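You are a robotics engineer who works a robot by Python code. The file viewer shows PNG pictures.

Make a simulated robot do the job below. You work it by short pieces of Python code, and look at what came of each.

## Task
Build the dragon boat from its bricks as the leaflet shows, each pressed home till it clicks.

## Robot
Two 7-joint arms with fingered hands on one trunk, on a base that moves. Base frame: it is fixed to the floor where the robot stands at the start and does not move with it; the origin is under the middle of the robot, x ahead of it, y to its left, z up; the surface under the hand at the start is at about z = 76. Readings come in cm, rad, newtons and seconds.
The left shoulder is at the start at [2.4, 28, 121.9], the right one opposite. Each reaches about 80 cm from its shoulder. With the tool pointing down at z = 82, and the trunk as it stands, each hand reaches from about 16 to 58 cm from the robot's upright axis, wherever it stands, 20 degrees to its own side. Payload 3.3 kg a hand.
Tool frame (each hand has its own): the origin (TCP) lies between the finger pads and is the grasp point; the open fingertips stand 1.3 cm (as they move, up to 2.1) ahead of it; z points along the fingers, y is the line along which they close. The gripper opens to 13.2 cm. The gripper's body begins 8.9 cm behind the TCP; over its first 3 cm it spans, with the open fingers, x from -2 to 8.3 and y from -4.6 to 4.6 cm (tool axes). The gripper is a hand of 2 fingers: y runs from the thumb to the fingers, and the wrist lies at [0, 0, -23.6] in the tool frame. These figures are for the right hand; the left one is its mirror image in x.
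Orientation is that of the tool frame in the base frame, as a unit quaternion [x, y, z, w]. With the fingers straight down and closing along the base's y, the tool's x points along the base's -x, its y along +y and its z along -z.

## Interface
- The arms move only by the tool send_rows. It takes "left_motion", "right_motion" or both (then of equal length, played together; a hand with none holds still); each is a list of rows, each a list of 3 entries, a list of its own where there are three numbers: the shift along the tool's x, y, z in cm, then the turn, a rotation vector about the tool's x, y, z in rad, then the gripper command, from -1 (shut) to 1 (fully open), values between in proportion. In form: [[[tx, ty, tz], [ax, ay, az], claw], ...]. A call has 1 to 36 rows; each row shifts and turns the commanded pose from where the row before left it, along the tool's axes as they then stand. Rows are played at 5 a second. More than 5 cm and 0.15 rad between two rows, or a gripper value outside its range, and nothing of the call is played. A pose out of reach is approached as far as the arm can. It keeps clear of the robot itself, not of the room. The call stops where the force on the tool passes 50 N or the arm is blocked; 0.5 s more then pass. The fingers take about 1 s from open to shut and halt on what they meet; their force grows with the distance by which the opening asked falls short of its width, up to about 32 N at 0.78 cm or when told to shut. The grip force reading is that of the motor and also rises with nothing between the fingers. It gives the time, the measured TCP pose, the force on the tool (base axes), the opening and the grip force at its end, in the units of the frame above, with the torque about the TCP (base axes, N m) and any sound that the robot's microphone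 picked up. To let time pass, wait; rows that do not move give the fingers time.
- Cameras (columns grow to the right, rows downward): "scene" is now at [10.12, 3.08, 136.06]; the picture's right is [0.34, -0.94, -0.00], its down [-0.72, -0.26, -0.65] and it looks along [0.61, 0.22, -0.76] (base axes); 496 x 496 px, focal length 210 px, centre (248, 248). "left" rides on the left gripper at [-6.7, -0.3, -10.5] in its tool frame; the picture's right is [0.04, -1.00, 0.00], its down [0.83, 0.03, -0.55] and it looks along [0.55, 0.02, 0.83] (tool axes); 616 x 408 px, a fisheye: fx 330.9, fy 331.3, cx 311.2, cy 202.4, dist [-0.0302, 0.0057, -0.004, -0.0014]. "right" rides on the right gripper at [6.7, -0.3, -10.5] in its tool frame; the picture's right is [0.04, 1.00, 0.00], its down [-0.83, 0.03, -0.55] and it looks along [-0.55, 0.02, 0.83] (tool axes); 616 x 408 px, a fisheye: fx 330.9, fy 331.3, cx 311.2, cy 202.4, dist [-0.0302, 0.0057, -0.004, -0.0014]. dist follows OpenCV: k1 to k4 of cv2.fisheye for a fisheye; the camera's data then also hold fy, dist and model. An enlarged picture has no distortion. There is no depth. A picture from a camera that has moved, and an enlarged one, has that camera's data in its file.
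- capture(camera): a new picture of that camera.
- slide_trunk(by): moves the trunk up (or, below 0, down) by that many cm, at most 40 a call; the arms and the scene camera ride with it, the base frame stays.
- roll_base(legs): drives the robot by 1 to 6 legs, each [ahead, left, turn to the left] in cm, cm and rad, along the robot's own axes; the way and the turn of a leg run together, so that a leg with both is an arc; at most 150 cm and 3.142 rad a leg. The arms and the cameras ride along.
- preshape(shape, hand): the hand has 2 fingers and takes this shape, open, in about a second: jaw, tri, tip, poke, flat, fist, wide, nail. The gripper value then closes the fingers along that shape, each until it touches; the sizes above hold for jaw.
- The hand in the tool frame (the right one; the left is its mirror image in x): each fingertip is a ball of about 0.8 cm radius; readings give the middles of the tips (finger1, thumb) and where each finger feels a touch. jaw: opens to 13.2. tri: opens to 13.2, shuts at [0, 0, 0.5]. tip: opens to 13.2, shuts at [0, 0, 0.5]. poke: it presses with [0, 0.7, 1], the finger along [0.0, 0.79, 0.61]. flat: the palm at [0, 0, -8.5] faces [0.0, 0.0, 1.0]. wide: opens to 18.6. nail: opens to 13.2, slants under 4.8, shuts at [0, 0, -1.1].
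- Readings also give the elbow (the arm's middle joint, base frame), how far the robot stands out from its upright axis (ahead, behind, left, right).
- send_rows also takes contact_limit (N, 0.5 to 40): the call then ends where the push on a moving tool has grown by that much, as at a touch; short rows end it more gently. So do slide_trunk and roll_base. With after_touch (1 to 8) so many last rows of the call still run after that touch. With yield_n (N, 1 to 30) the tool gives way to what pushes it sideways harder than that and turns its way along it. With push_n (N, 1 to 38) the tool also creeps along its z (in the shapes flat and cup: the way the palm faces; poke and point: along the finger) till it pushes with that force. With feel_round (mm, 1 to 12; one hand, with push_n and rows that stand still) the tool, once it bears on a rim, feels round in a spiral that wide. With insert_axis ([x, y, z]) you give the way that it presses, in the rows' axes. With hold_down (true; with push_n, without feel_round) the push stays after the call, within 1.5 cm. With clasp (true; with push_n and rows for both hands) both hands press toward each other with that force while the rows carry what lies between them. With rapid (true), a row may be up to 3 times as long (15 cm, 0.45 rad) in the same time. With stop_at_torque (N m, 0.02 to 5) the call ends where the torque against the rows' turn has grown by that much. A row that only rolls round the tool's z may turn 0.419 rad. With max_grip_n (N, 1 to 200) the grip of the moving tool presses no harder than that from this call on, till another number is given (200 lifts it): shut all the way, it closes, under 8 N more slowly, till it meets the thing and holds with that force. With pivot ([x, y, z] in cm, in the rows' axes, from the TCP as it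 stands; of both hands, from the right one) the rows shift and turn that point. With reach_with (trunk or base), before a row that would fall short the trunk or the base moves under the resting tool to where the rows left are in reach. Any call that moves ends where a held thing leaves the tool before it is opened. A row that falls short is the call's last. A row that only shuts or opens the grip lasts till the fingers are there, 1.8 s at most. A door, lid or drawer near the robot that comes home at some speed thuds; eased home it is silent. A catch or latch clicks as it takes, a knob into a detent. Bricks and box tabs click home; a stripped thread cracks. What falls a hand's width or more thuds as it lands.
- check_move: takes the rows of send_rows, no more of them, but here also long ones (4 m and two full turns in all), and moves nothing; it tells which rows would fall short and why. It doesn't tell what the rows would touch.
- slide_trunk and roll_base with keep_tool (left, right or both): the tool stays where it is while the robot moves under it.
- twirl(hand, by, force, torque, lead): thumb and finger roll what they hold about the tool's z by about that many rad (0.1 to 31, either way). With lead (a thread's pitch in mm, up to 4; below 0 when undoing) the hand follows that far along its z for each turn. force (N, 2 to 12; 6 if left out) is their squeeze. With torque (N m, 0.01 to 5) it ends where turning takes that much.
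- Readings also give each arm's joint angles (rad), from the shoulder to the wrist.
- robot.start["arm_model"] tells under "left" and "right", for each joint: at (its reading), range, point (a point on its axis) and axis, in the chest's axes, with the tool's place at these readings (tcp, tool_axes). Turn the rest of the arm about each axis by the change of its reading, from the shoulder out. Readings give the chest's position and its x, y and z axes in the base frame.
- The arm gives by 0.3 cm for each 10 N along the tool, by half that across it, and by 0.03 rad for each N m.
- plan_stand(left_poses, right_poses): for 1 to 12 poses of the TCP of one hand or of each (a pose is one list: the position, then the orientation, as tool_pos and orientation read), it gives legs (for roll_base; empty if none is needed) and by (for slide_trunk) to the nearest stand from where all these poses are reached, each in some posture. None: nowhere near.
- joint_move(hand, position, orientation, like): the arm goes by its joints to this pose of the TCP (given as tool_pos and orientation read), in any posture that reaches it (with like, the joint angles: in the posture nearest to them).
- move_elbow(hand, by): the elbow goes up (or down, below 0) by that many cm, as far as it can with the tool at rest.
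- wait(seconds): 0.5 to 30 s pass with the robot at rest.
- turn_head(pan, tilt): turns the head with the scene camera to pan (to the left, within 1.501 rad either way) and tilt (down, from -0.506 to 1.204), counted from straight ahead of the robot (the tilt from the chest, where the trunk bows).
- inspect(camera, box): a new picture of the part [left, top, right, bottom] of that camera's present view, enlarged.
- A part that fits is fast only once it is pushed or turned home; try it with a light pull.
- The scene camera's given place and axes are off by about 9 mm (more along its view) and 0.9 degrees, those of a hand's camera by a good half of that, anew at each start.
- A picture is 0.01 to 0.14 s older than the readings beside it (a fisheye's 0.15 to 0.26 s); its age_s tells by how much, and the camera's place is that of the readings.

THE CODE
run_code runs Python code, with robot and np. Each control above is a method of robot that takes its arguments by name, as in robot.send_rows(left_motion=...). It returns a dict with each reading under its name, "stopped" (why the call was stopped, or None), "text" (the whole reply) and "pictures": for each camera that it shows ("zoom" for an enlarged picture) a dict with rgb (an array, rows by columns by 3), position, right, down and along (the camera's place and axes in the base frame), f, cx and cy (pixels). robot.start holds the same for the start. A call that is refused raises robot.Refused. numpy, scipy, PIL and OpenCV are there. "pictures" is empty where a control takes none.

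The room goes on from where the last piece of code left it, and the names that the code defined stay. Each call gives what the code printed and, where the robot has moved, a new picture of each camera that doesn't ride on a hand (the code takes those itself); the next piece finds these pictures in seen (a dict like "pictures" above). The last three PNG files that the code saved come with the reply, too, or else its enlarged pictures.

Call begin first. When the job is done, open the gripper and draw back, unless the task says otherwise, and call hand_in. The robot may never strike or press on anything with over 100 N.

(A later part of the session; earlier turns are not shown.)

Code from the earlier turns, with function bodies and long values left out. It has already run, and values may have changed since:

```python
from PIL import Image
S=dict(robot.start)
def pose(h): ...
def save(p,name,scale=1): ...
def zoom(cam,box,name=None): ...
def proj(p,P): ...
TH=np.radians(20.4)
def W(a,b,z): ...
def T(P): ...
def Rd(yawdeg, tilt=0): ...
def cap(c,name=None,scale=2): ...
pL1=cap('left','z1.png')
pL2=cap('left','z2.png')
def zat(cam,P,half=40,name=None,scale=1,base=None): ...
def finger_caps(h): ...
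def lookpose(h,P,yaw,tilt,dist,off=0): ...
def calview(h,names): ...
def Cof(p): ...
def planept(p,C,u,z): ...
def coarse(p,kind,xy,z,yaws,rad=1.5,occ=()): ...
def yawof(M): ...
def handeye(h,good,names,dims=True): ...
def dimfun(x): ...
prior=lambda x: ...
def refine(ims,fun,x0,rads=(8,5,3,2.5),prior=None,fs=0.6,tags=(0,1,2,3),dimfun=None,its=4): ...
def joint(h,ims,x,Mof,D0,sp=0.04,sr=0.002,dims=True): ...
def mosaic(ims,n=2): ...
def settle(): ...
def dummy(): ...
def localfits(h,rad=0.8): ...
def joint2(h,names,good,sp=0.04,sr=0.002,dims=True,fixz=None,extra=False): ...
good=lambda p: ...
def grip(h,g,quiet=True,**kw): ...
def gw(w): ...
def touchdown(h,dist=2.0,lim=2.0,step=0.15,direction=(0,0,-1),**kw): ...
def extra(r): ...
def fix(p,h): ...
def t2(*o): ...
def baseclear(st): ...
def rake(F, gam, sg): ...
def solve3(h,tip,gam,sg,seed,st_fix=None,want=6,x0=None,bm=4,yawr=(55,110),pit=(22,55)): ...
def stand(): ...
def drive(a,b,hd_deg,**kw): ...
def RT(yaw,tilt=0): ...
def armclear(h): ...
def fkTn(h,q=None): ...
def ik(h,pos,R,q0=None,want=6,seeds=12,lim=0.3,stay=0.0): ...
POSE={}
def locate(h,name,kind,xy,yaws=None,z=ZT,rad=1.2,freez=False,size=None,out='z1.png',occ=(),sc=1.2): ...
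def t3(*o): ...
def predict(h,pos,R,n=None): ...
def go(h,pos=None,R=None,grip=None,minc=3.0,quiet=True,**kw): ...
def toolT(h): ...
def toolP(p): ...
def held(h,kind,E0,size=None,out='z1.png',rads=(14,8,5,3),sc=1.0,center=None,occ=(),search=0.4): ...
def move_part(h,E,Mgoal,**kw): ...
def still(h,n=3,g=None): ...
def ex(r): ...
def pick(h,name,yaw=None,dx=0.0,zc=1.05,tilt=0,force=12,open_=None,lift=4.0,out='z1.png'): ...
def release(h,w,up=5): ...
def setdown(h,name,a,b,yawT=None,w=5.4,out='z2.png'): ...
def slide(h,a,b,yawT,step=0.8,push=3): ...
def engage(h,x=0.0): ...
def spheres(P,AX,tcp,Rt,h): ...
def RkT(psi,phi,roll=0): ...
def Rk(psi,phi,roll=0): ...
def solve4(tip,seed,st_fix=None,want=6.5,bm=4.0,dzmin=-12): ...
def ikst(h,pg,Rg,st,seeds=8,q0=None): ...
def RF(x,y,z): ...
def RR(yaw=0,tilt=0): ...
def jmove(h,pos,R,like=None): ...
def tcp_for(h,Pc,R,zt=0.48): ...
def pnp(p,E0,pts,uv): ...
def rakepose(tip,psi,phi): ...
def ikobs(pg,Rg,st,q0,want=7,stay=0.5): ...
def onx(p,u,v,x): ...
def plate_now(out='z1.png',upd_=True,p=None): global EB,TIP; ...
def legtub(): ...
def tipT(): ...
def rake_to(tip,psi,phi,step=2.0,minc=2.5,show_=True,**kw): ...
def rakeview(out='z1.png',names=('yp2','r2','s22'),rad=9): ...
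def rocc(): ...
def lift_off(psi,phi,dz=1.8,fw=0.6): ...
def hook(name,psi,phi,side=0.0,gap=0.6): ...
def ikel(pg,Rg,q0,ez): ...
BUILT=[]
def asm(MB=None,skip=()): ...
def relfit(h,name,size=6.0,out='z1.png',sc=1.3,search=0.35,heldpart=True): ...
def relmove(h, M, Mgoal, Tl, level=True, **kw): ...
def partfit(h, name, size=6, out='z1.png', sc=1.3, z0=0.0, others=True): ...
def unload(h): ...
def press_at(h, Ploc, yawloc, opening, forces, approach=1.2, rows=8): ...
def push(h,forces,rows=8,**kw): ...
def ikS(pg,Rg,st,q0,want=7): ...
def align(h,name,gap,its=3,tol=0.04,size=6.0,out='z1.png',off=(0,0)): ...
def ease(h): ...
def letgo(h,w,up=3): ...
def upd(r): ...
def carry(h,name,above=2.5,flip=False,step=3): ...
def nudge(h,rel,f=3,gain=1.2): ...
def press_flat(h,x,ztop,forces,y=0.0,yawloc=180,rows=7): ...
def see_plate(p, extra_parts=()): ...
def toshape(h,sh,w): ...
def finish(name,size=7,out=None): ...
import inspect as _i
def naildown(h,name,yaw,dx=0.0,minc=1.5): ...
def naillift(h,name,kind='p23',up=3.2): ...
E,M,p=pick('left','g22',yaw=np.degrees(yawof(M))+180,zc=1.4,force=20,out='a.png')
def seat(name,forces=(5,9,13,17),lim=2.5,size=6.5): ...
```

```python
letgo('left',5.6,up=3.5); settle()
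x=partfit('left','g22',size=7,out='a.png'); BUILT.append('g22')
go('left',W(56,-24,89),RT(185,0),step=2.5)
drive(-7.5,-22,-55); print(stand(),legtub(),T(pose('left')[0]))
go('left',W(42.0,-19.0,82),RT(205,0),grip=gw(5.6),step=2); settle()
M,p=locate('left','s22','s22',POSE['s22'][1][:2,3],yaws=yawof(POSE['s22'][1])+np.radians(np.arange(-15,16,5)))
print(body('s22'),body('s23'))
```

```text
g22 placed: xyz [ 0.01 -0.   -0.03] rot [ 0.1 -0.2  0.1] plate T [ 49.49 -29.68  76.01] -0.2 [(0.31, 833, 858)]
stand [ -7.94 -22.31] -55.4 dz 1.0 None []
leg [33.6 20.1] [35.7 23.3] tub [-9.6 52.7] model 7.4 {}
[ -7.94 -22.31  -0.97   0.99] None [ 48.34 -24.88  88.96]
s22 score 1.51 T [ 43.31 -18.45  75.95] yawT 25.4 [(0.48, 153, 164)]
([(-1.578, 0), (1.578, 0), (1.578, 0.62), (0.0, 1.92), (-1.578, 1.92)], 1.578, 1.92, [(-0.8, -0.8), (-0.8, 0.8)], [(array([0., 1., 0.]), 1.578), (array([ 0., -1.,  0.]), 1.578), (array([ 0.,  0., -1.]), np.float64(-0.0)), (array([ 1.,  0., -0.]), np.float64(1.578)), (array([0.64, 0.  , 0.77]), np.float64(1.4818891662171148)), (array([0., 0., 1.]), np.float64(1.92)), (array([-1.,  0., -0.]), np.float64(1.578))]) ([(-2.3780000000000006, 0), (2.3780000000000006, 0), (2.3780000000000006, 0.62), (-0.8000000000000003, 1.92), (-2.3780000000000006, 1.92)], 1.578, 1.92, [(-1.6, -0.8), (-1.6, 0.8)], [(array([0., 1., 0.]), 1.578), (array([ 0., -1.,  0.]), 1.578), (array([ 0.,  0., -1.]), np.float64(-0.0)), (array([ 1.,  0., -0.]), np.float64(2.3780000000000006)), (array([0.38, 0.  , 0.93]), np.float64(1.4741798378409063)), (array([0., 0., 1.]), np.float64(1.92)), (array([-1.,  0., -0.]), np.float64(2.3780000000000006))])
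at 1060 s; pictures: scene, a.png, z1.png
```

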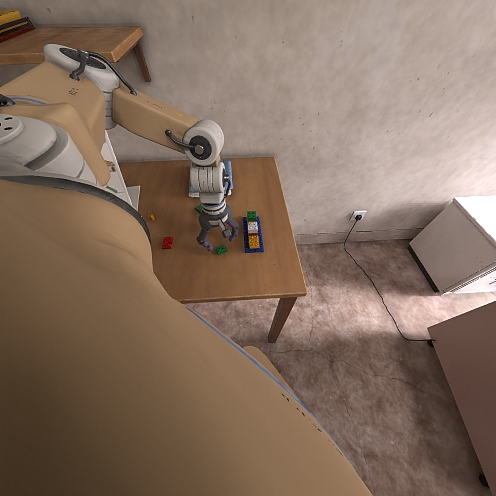

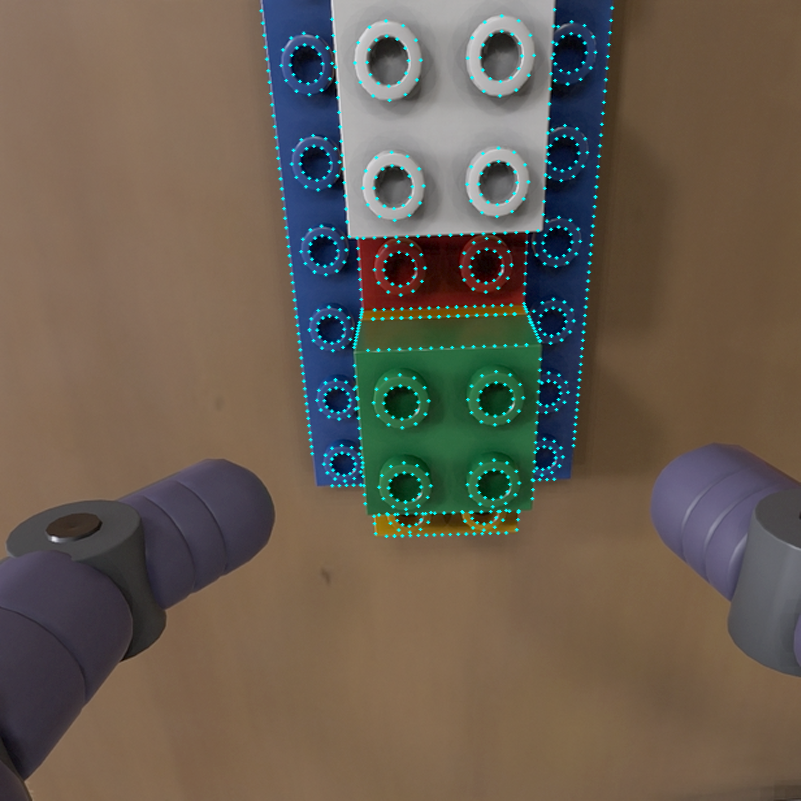

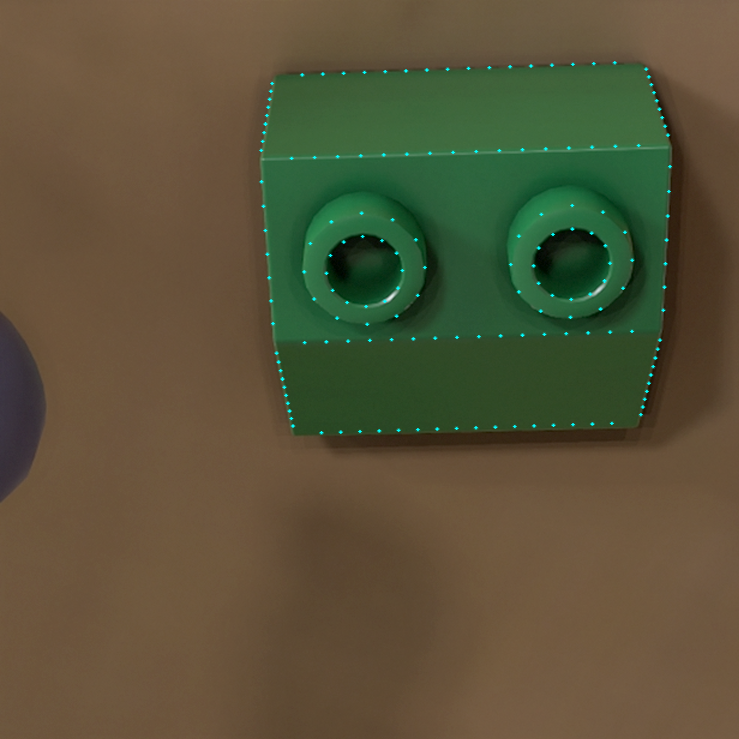

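```python
M=POSE['s22'][1]
E,M,p=pick('left','s22',yaw=np.degrees(yawof(M))+180,dx=0.0,zc=1.2,force=22,out='a.png',lift=5)
carry('left','s22',above=2.4,step=2.5)
rel=align('left','s22',0.8,its=3,size=6.5,tol=0.06)
```

```text
grip 2.83 21.7 ['left_touch: [[0.05, 1.66, 0.36], [-0.07, -1.61, 0.39]]']
held s22 in tool [-0.06  0.03  1.59] tilt(world x,y) [-1.1 -0.4] yawT 25.2 T [ 43.38 -18.37  81.05] [(0.3, 122, 125)]
[1.534, 0.955, -1.854, 1.765, -1.265, -0.073, 1.766] 2.83
s22 rel xyz [0.08 0.05 2.56] rot deg [ 0.6 -0.3  0.1] plate T [ 49.46 -29.7   76.03] -0.2 [(0.2, 139, 140)] [(0.47, 853, 892)]
s22 rel xyz [ 0.01 -0.12  0.97] rot deg [-0.3  0.   0.1] plate T [ 49.62 -29.78  76.04] -0.3 [(0.25, 139, 140)] [(0.47, 803, 839)]
s22 rel xyz [-0.04  0.03  0.78] rot deg [ 0.2 -0.   0.1] plate T [ 49.58 -29.8   76.06] -0.3 [(0.28, 138, 140)] [(0.45, 776, 804)]
at 1076 s; pictures: scene, a.png, z1.png
```

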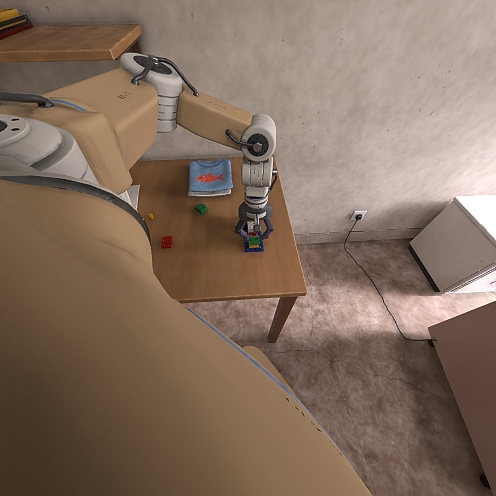

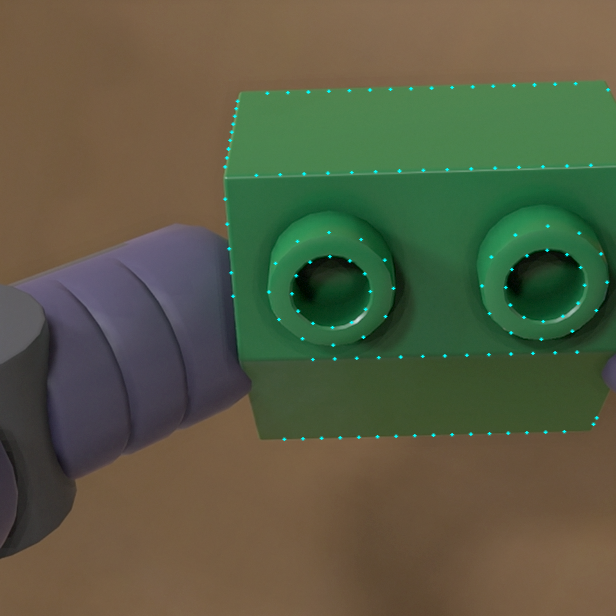

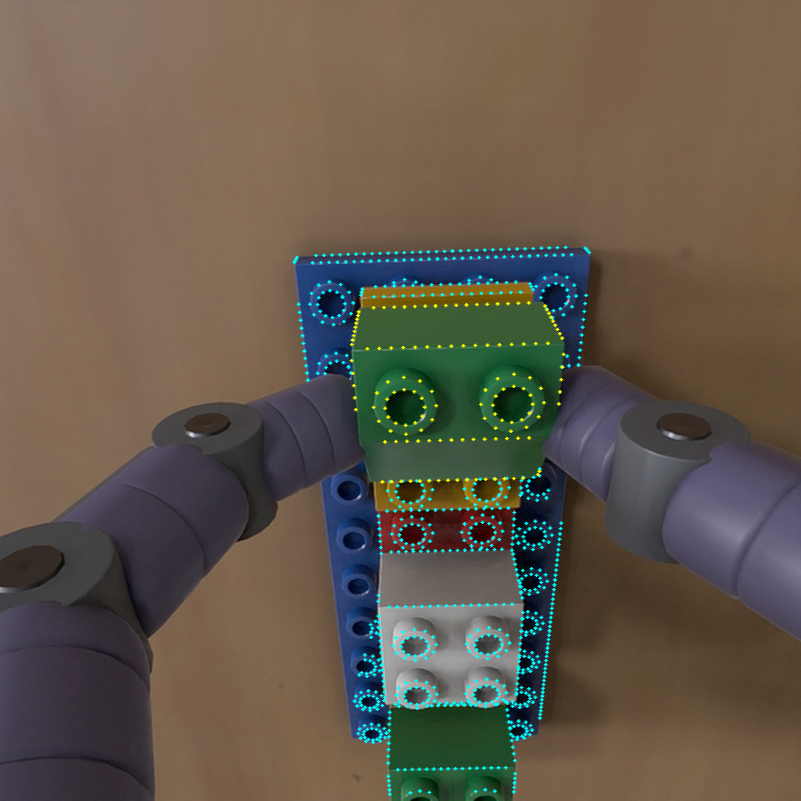

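```python
ok,rel=seat('s22',forces=(5,9,12,15))
```

```text
[-0.06, 0.61, 1.68] ["stopped in row 8 (left hand): the force on the tool changed by as much as was asked; the commanded pose now lies on the row's line, as far along as the tool got"]
s22 rel xyz [-0.01 -0.12  0.44] rot deg [ 1.  -0.3  0. ] plate T [ 49.43 -29.66  75.94] -0.3 [(0.25, 139, 141)] [(0.41, 807, 837)]
at 1078 s; pictures: scene, z1.png
```

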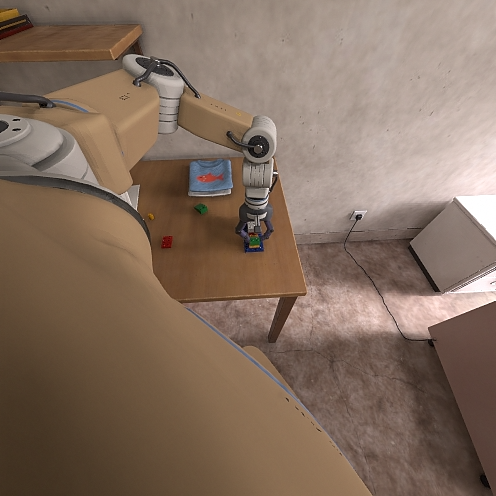

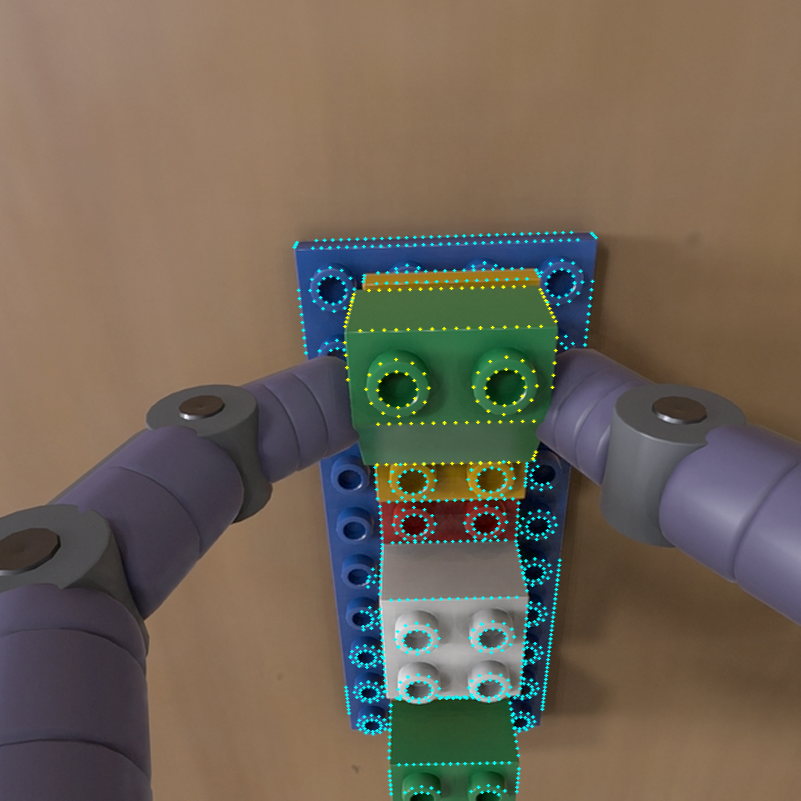

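```python
nudge('left',rel,f=1.5,gain=1.0); ease('left')
rel,*_=relfit('left','s22',size=6.5)
```

```text
s22 rel xyz [0.02 0.   0.4 ] rot deg [ 1.1 -0.2  0. ] plate T [ 49.56 -29.68  76.1 ] -0.1 [(0.22, 139, 141)] [(0.45, 786, 811)]
at 1080 s; pictures: scene, z1.png
```

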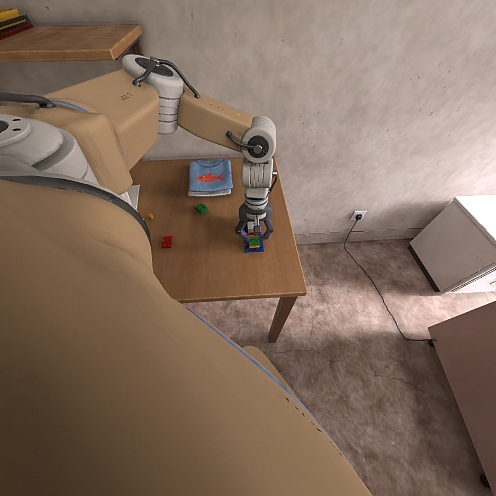

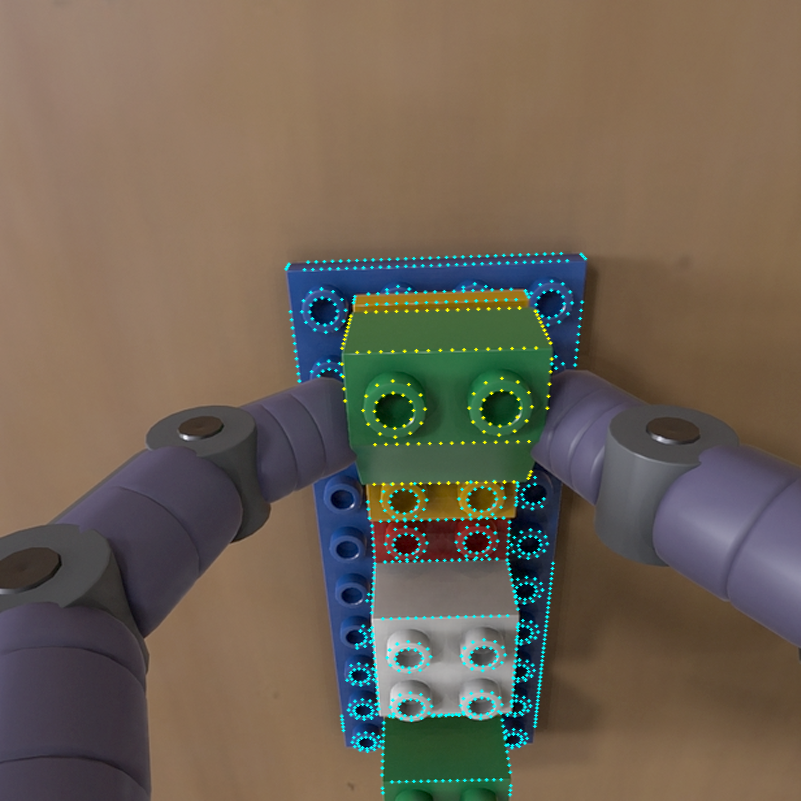

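```python
push('left',(3,5),rows=5)
rel,*_=relfit('left','s22',size=6.5)
```

```text
3 [ 43.18 -29.61  81.16] [0.3, -0.34, 2.29] 2.84 ['left_touch: [[-0.06, 1.63, 0.54], [0.05, -1.51, 0.39]]']
5 [ 43.29 -29.73  81.09] [0.25, -0.6, 4.44] 2.84 ['left_touch: [[0.01, 1.58, 0.45], [0.02, -1.53, 0.42]]']
s22 rel xyz [0.03 0.   0.33] rot deg [ 0.8 -0.4 -0. ] plate T [ 49.7  -29.73  75.91] -0.2 [(0.23, 141, 141)] [(0.42, 789, 816)]
at 1083 s; pictures: scene, z1.png
```

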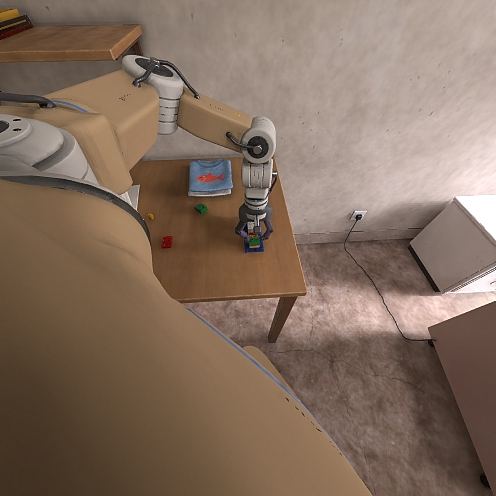

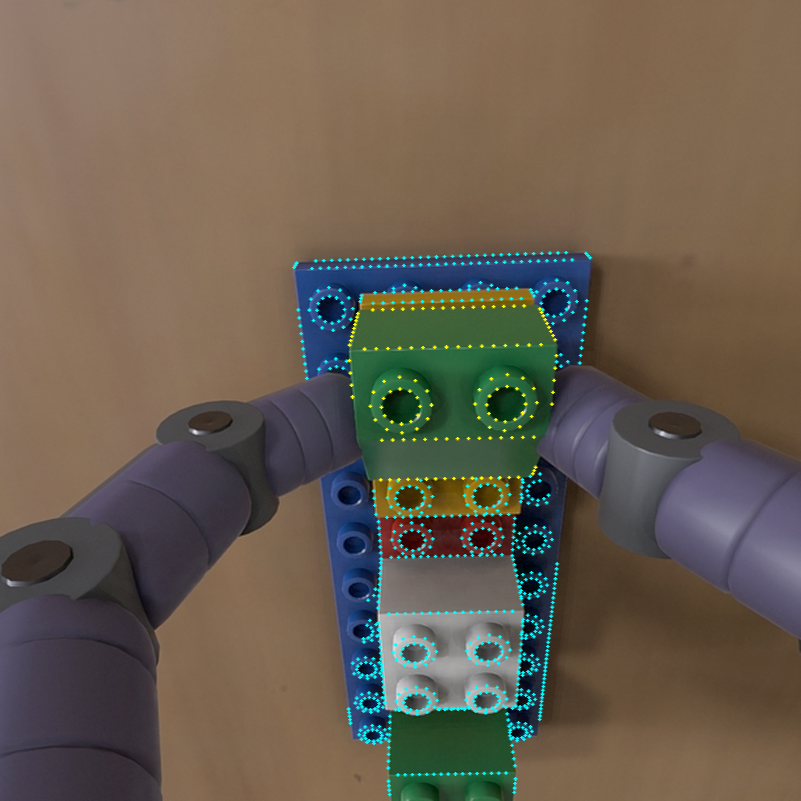

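```python
ok=push('left',(9,12,15),rows=7); print(ok)
rel,*_=relfit('left','s22',size=6.5)
```

```text
9 [ 43.18 -29.67  80.82] [0.19, 0.03, 7.98] 2.84 ['left_touch: [[0.02, 1.56, 0.52], [-0.05, -1.48, 0.41]]']
   >> heard: click
12 [ 43.2  -29.67  80.59] [-0.32, 0.31, 9.32] 2.85 ['left_touch: [[0.01, 1.58, 0.39], [0.02, -1.63, 0.35]]', 'heard: click']
True
s22 rel xyz [0.03 0.   0.02] rot deg [ 0.3 -1.1  0. ] plate T [ 49.48 -29.84  75.94] -0.1 [(0.21, 141, 142)] [(0.46, 779, 799)]
at 1086 s; pictures: scene, z1.png
```

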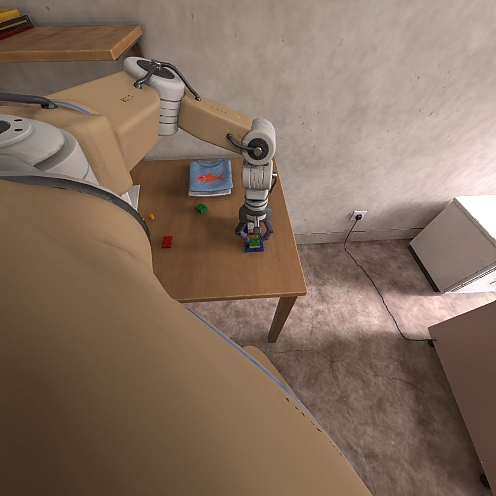

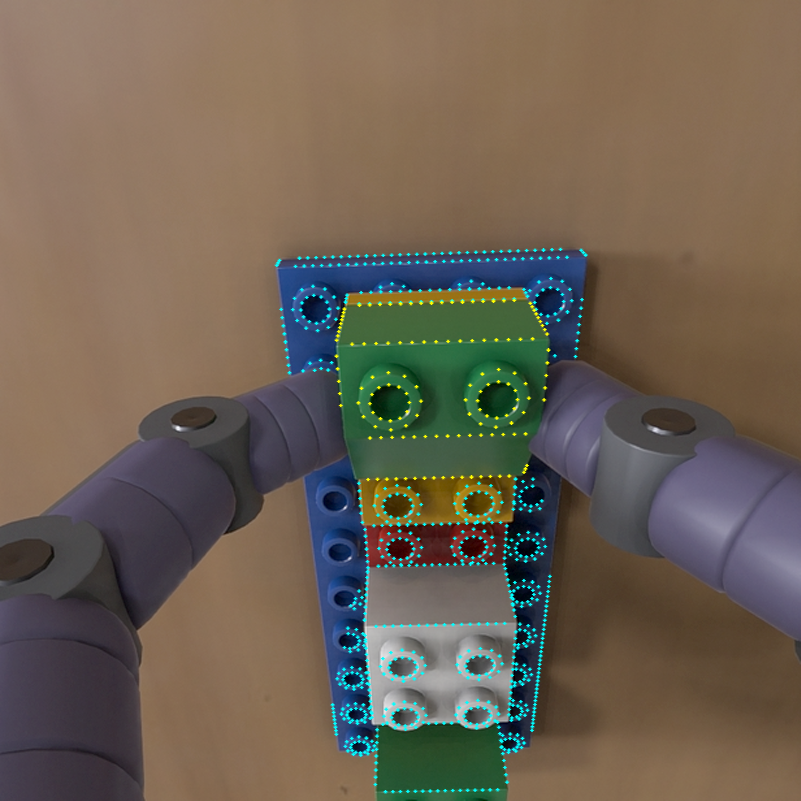

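```python
letgo('left',5.6,up=3.5); settle()
x=partfit('left','s22',size=7,out='a.png'); BUILT.append('s22')
go('left',W(45,-15,86),RT(185,0),step=3)
go('left',W(45.5,0,84),RT(185,0),step=3); settle()
print(S['left_joint angles'],armclear('left'))
M,p=locate('left','rp','p23',POSE['rp'][1][:2,3],yaws=yawof(POSE['rp'][1])+np.radians(np.arange(-15,16,5)))
save(cap('left'),'b.png',2)
```

```text
s22 placed: xyz [ 0.02 -0.    0.06] rot [ 0.2 -0.7 -0.1] plate T [ 49.35 -29.61  76.03] -0.3 [(0.34, 1247, 1270)]
[1.445, 1.977, -1.817, 2.039, -1.206, -0.117, 1.091] {}
rp score 2.02 T [47.66 -0.19 75.98] yawT 0.7 [(0.41, 246, 246)]
at 1096 s; pictures: scene, a.png, z1.png, b.png
```

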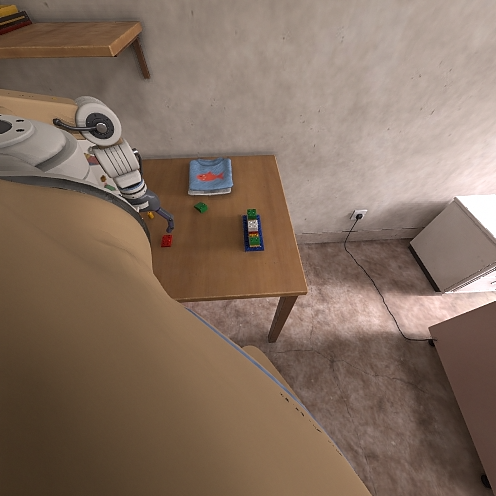

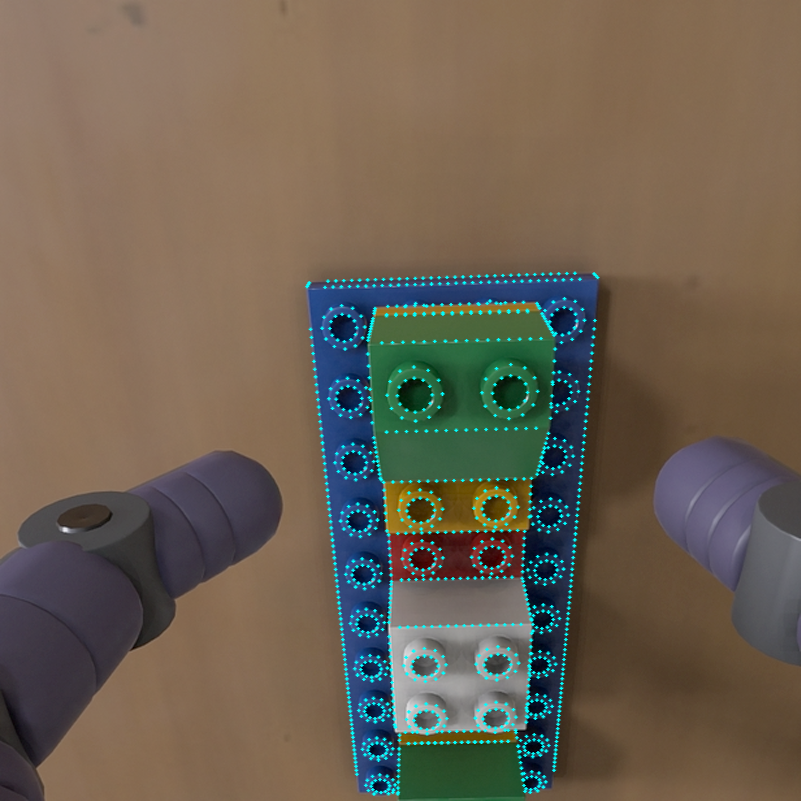

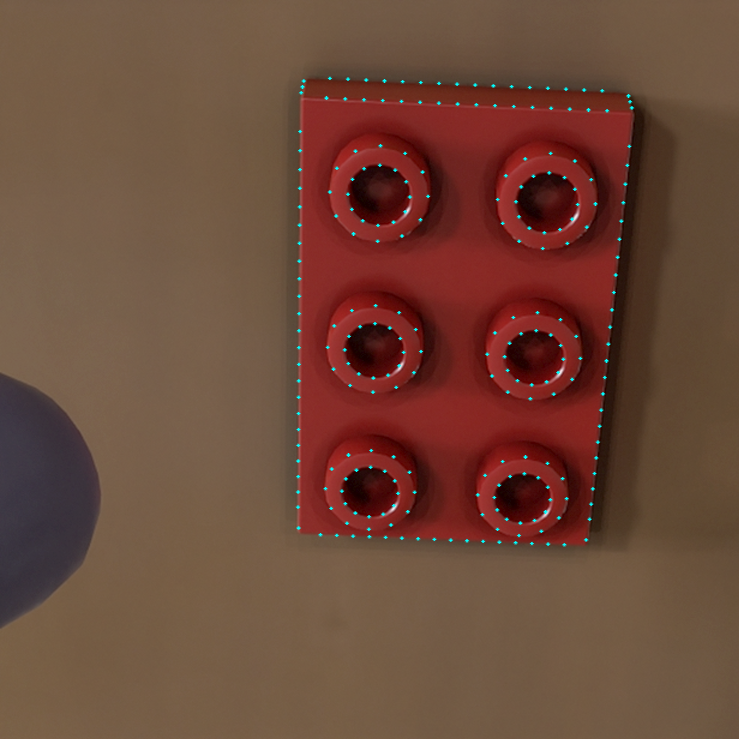

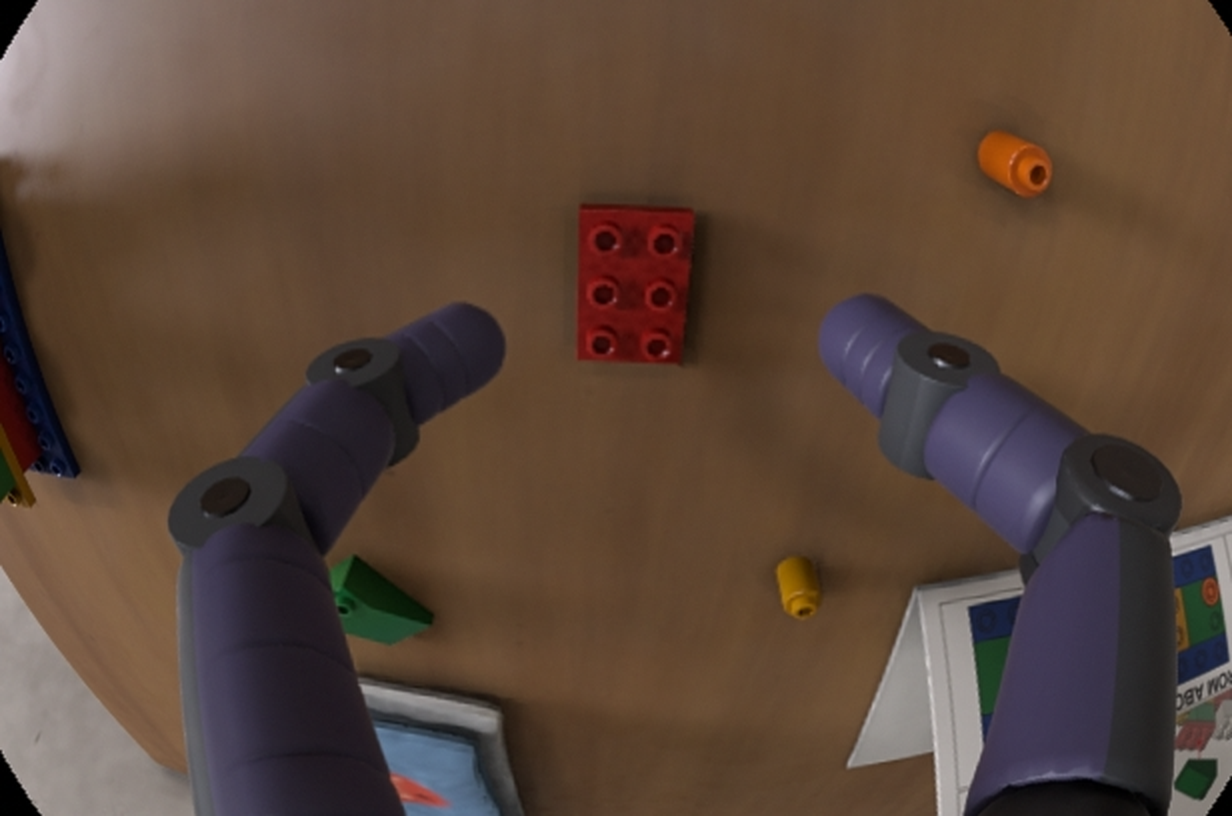

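```python
import os,glob
print(os.getcwd(),[(f,Image.open(f).size) for f in glob.glob('*.png')])
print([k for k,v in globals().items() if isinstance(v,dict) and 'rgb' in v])
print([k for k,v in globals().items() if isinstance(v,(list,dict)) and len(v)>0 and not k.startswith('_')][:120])
```

```text
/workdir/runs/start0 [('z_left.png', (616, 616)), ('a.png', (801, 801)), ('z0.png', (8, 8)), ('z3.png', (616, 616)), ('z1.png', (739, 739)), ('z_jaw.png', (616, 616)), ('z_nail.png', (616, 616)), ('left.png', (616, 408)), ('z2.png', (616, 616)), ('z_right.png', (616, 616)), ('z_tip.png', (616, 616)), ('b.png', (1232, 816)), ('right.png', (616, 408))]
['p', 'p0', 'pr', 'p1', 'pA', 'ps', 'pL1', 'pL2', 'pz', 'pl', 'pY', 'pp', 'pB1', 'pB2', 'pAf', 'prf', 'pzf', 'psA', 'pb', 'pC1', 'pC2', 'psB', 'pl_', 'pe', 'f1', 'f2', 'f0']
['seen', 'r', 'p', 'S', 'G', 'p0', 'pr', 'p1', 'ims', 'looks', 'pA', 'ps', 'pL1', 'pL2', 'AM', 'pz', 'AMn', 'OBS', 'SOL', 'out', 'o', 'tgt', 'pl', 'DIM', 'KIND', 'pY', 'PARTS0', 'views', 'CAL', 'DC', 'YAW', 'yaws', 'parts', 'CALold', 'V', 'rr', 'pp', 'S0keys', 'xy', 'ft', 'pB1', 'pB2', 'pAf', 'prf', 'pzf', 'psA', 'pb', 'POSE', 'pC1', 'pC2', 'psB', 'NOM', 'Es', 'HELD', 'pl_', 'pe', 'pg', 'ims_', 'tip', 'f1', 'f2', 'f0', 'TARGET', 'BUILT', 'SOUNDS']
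at 1096 s; pictures: none, as the robot has not moved
```

```python
save(pL1,'a.png',1.5); save(pL2,'b.png',1.5); print(pL1['rgb'].shape,pL2['rgb'].shape, T(pL1['position']),T(pL2['position']))
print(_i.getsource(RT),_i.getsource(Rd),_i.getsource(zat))
```

```text
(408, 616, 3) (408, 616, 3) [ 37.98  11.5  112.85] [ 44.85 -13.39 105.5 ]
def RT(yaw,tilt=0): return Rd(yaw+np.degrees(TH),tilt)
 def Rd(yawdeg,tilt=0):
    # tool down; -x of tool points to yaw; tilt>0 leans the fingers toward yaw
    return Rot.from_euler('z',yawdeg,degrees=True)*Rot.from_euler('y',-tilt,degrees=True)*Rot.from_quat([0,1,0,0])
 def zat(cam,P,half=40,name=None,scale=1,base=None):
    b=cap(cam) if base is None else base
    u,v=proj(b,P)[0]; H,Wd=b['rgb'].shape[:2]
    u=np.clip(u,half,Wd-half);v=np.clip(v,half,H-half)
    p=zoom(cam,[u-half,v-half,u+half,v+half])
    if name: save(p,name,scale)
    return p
at 1096 s; pictures: a.png, b.png
```

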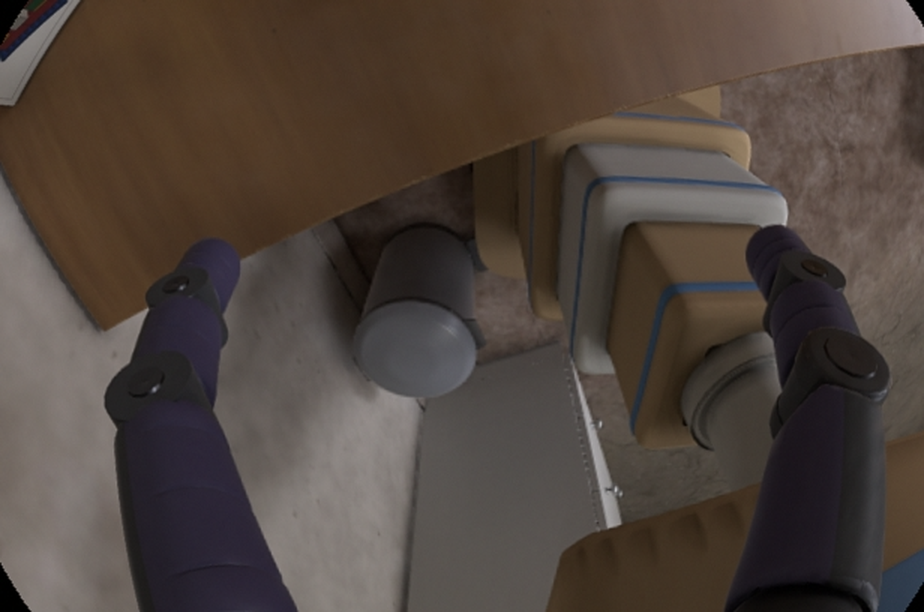

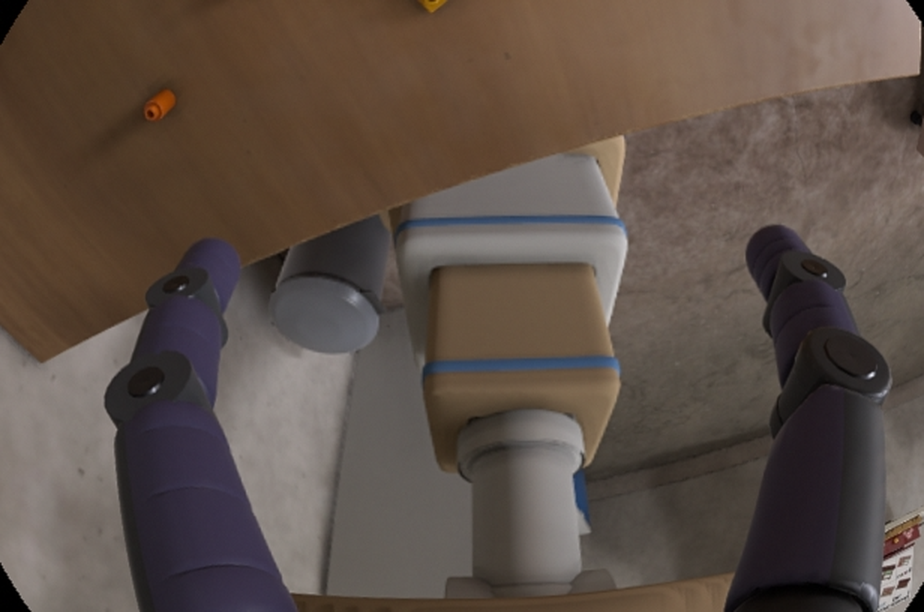

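```python
P=W(48,16,90); R=RT(200,-20)
print(predict('left',P,R))
go('left',W(45.5,3,88),RT(190,0),grip=1,step=3)
go('left',P,R,step=2.5); settle()
b=cap('left'); save(np.ascontiguousarray(b['rgb'][::-1,::-1]),'a.png',2)
```

```text
({}, array([ 1.44,  2.48, -1.73,  2.03, -1.06, -0.27,  0.82]))
at 1099 s; pictures: scene, a.png
```

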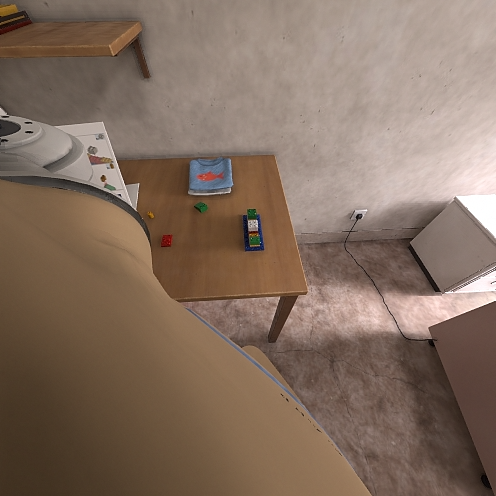

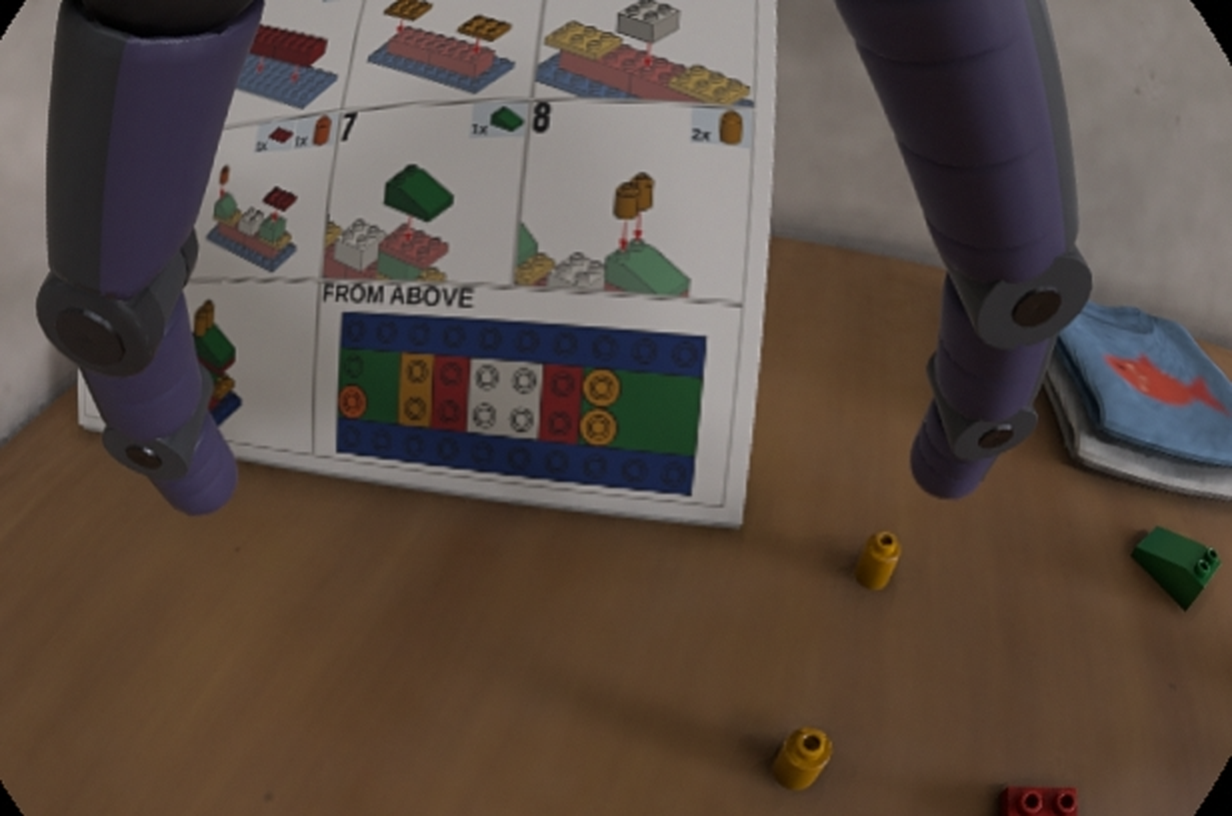

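```python
def zr(box,name):
    l,t,r_,b_=box  # in the turned, doubled picture
    bx=[616-r_/2,408-b_/2,616-l/2,408-t/2]
    p=zoom('left',bx); save(np.ascontiguousarray(p['rgb'][::-1,::-1]),name,1.3)
zr((170,110,350,290),'a.png'); zr((320,95,540,315),'b.png'); zr((320,200,740,560),'z1.png')
```

```text
at 1099 s; pictures: a.png, b.png, z1.png
```

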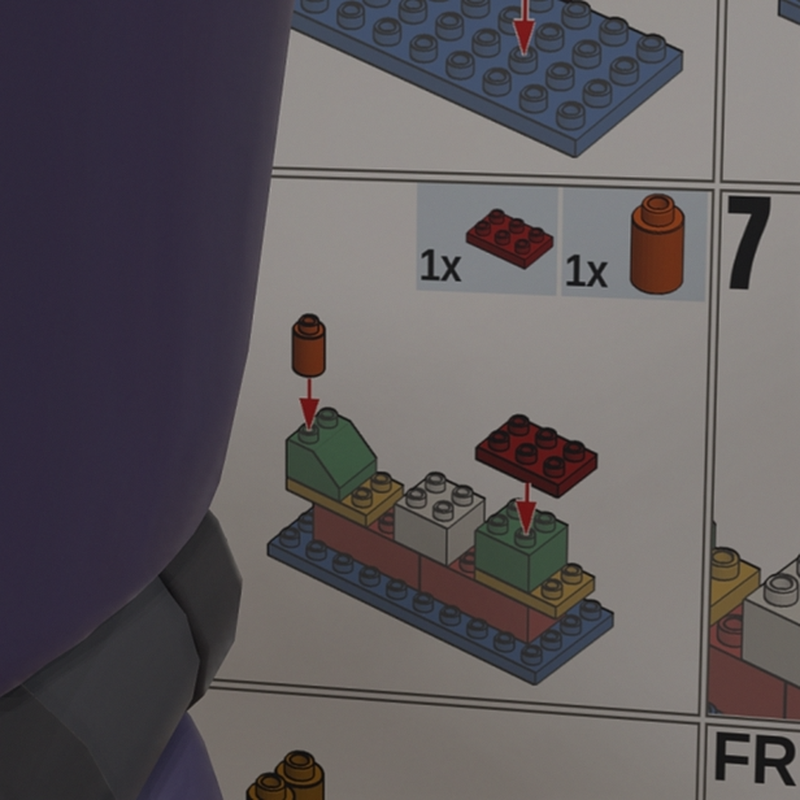

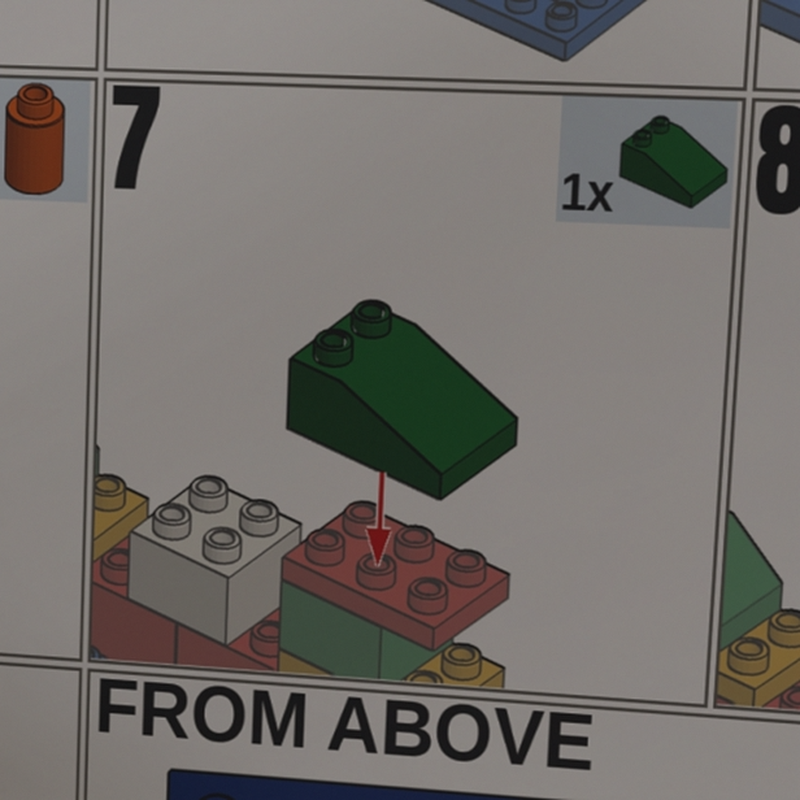

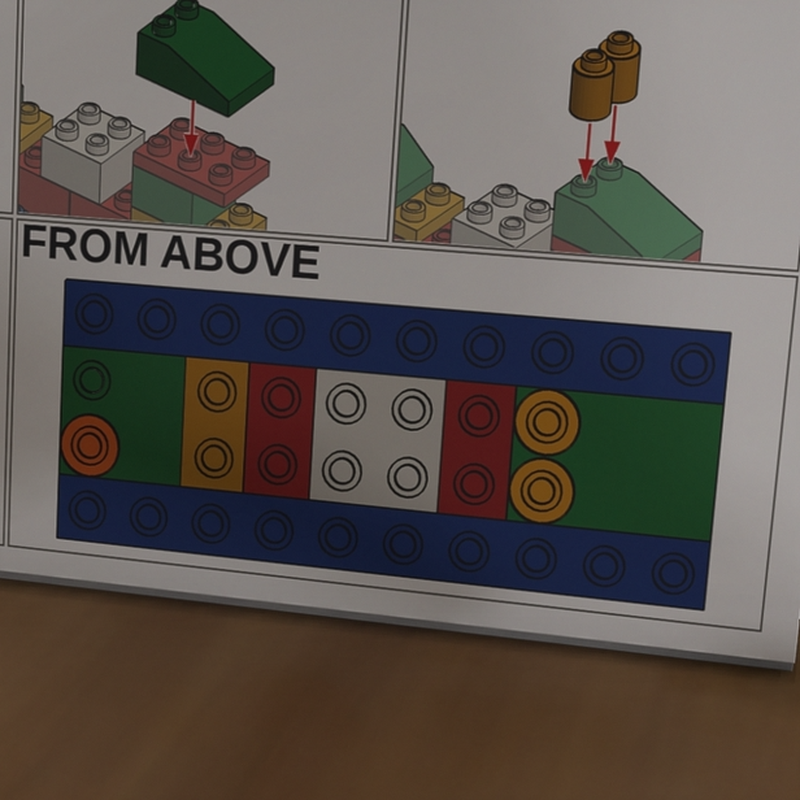

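```python
go('left',W(42,10,84),RT(170,0),grip=gw(4.2),step=2); settle()
print(S['left_joint angles'])
b=cap('left'); save(b,'a.png',1.5)
im=b['rgb'].astype(int); m=(im[...,0]>120)&(im[...,0]>1.9*im[...,1])&(im[...,0]<3.6*im[...,1])&(im[...,2]<35)
ys,xs=np.nonzero(m); print(len(xs),xs.mean(),ys.mean())
```

```text
[1.353, 2.271, -1.895, 1.991, -1.042, -0.059, 0.473]
519 333.5626204238921 117.75722543352602
at 1101 s; pictures: scene, a.png
```

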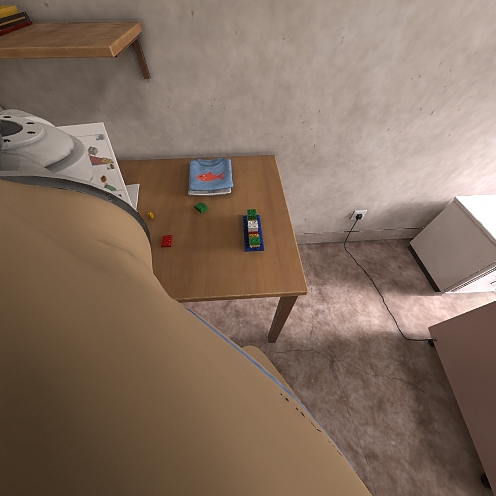

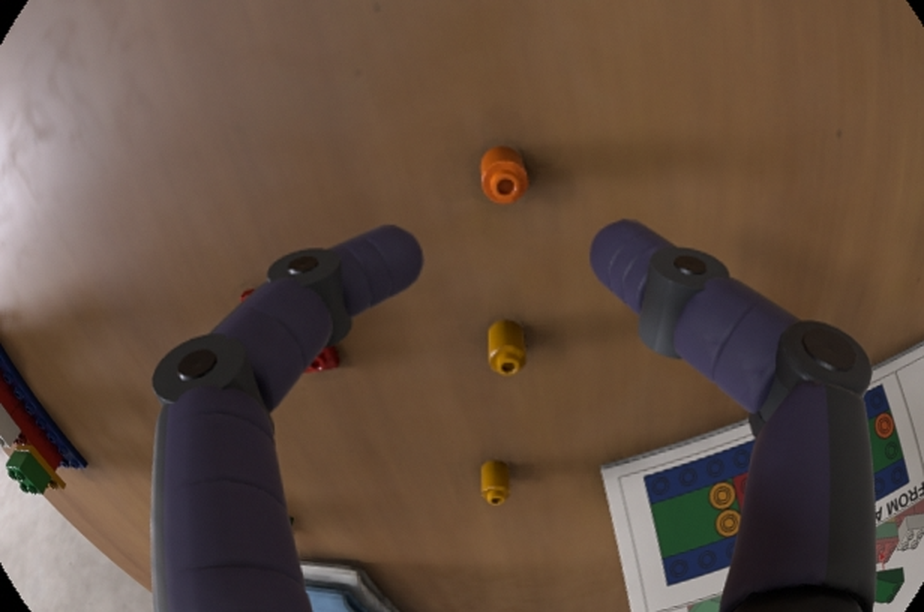

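```python
def fishpt(b,u,v,z):
    from scipy.optimize import least_squares
    s=least_squares(lambda x:proj(b,np.array([x[0],x[1],z]))[0]-[u,v],b['position'][:2]+b['along'][:2]*15); return np.r_[s.x,z]
for n,(u,v) in {'or':(504/1.5,175/1.5),'yr1':(506/1.5,347/1.5),'yr2':(495/1.5,482/1.5)}.items():
    P=fishpt(b,u,v,77.1); print(n,T(P))
    locate('left',n,'rnd',P[:2],rad=0.9,out={'or':'z1.png','yr1':'a.png','yr2':'b.png'}[n],sc=0.8)
```

```text
or [41.58 11.68 77.1 ]
or score 1.45 T [42.3  10.64 75.96] yawT -20.4 [(0.27, 99, 101)]
yr1 [49.55 10.36 77.1 ]
yr1 score 1.75 T [49.99  9.46 75.98] yawT -20.4 [(0.44, 92, 98)]
yr2 [59.69  8.05 77.1 ]
yr2 score 2.01 T [59.66  7.32 75.97] yawT -20.4 [(0.47, 92, 94)]
at 1101 s; pictures: z1.png, a.png, b.png
```

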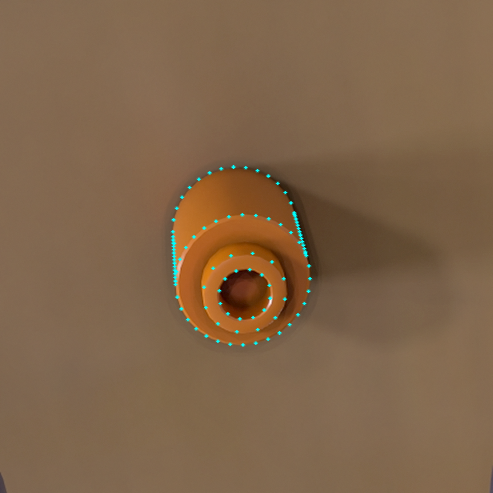

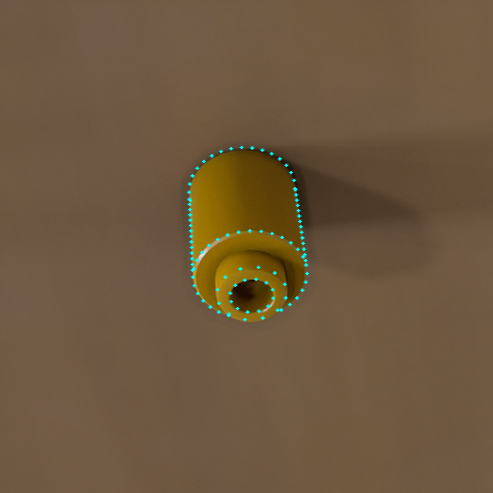

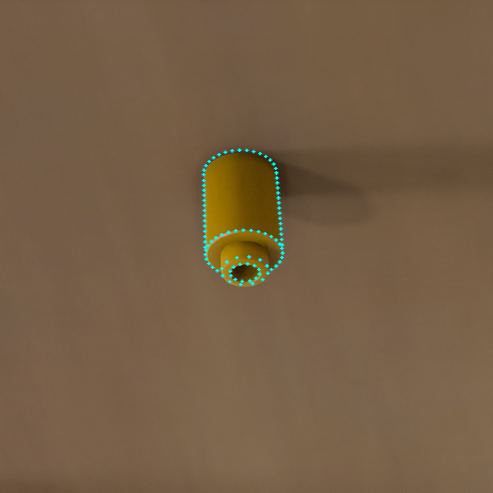

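```python
Pc=POSE['or'][1][:3,3].copy(); R=RT(165,0)
go('left',np.r_[Pc[:2],80.3],R,grip=gw(3.8),step=1.5); settle()
locate('left','or','rnd',Pc[:2],rad=0.5,out='a.png',sc=0.8)
E,M,p=pick('left','or',yaw=165+np.degrees(TH),zc=1.15,force=8,open_=3.8,lift=4)
```

```text
or score 1.51 T [42.27 10.52 76.  ] yawT -20.4 [(0.29, 98, 101)]
grip 1.3 8.1 ['left_touch: [[-0.06, 0.81, 0.51], [0.0, -0.76, 0.42]]']
held rnd in tool [-0.17  0.05  1.53] tilt(world x,y) [-0.4  0.2] yawT -20.4 T [42.24 10.43 80.03] [(0.67, 58, 65)]
at 1111 s; pictures: scene, a.png, z1.png
```

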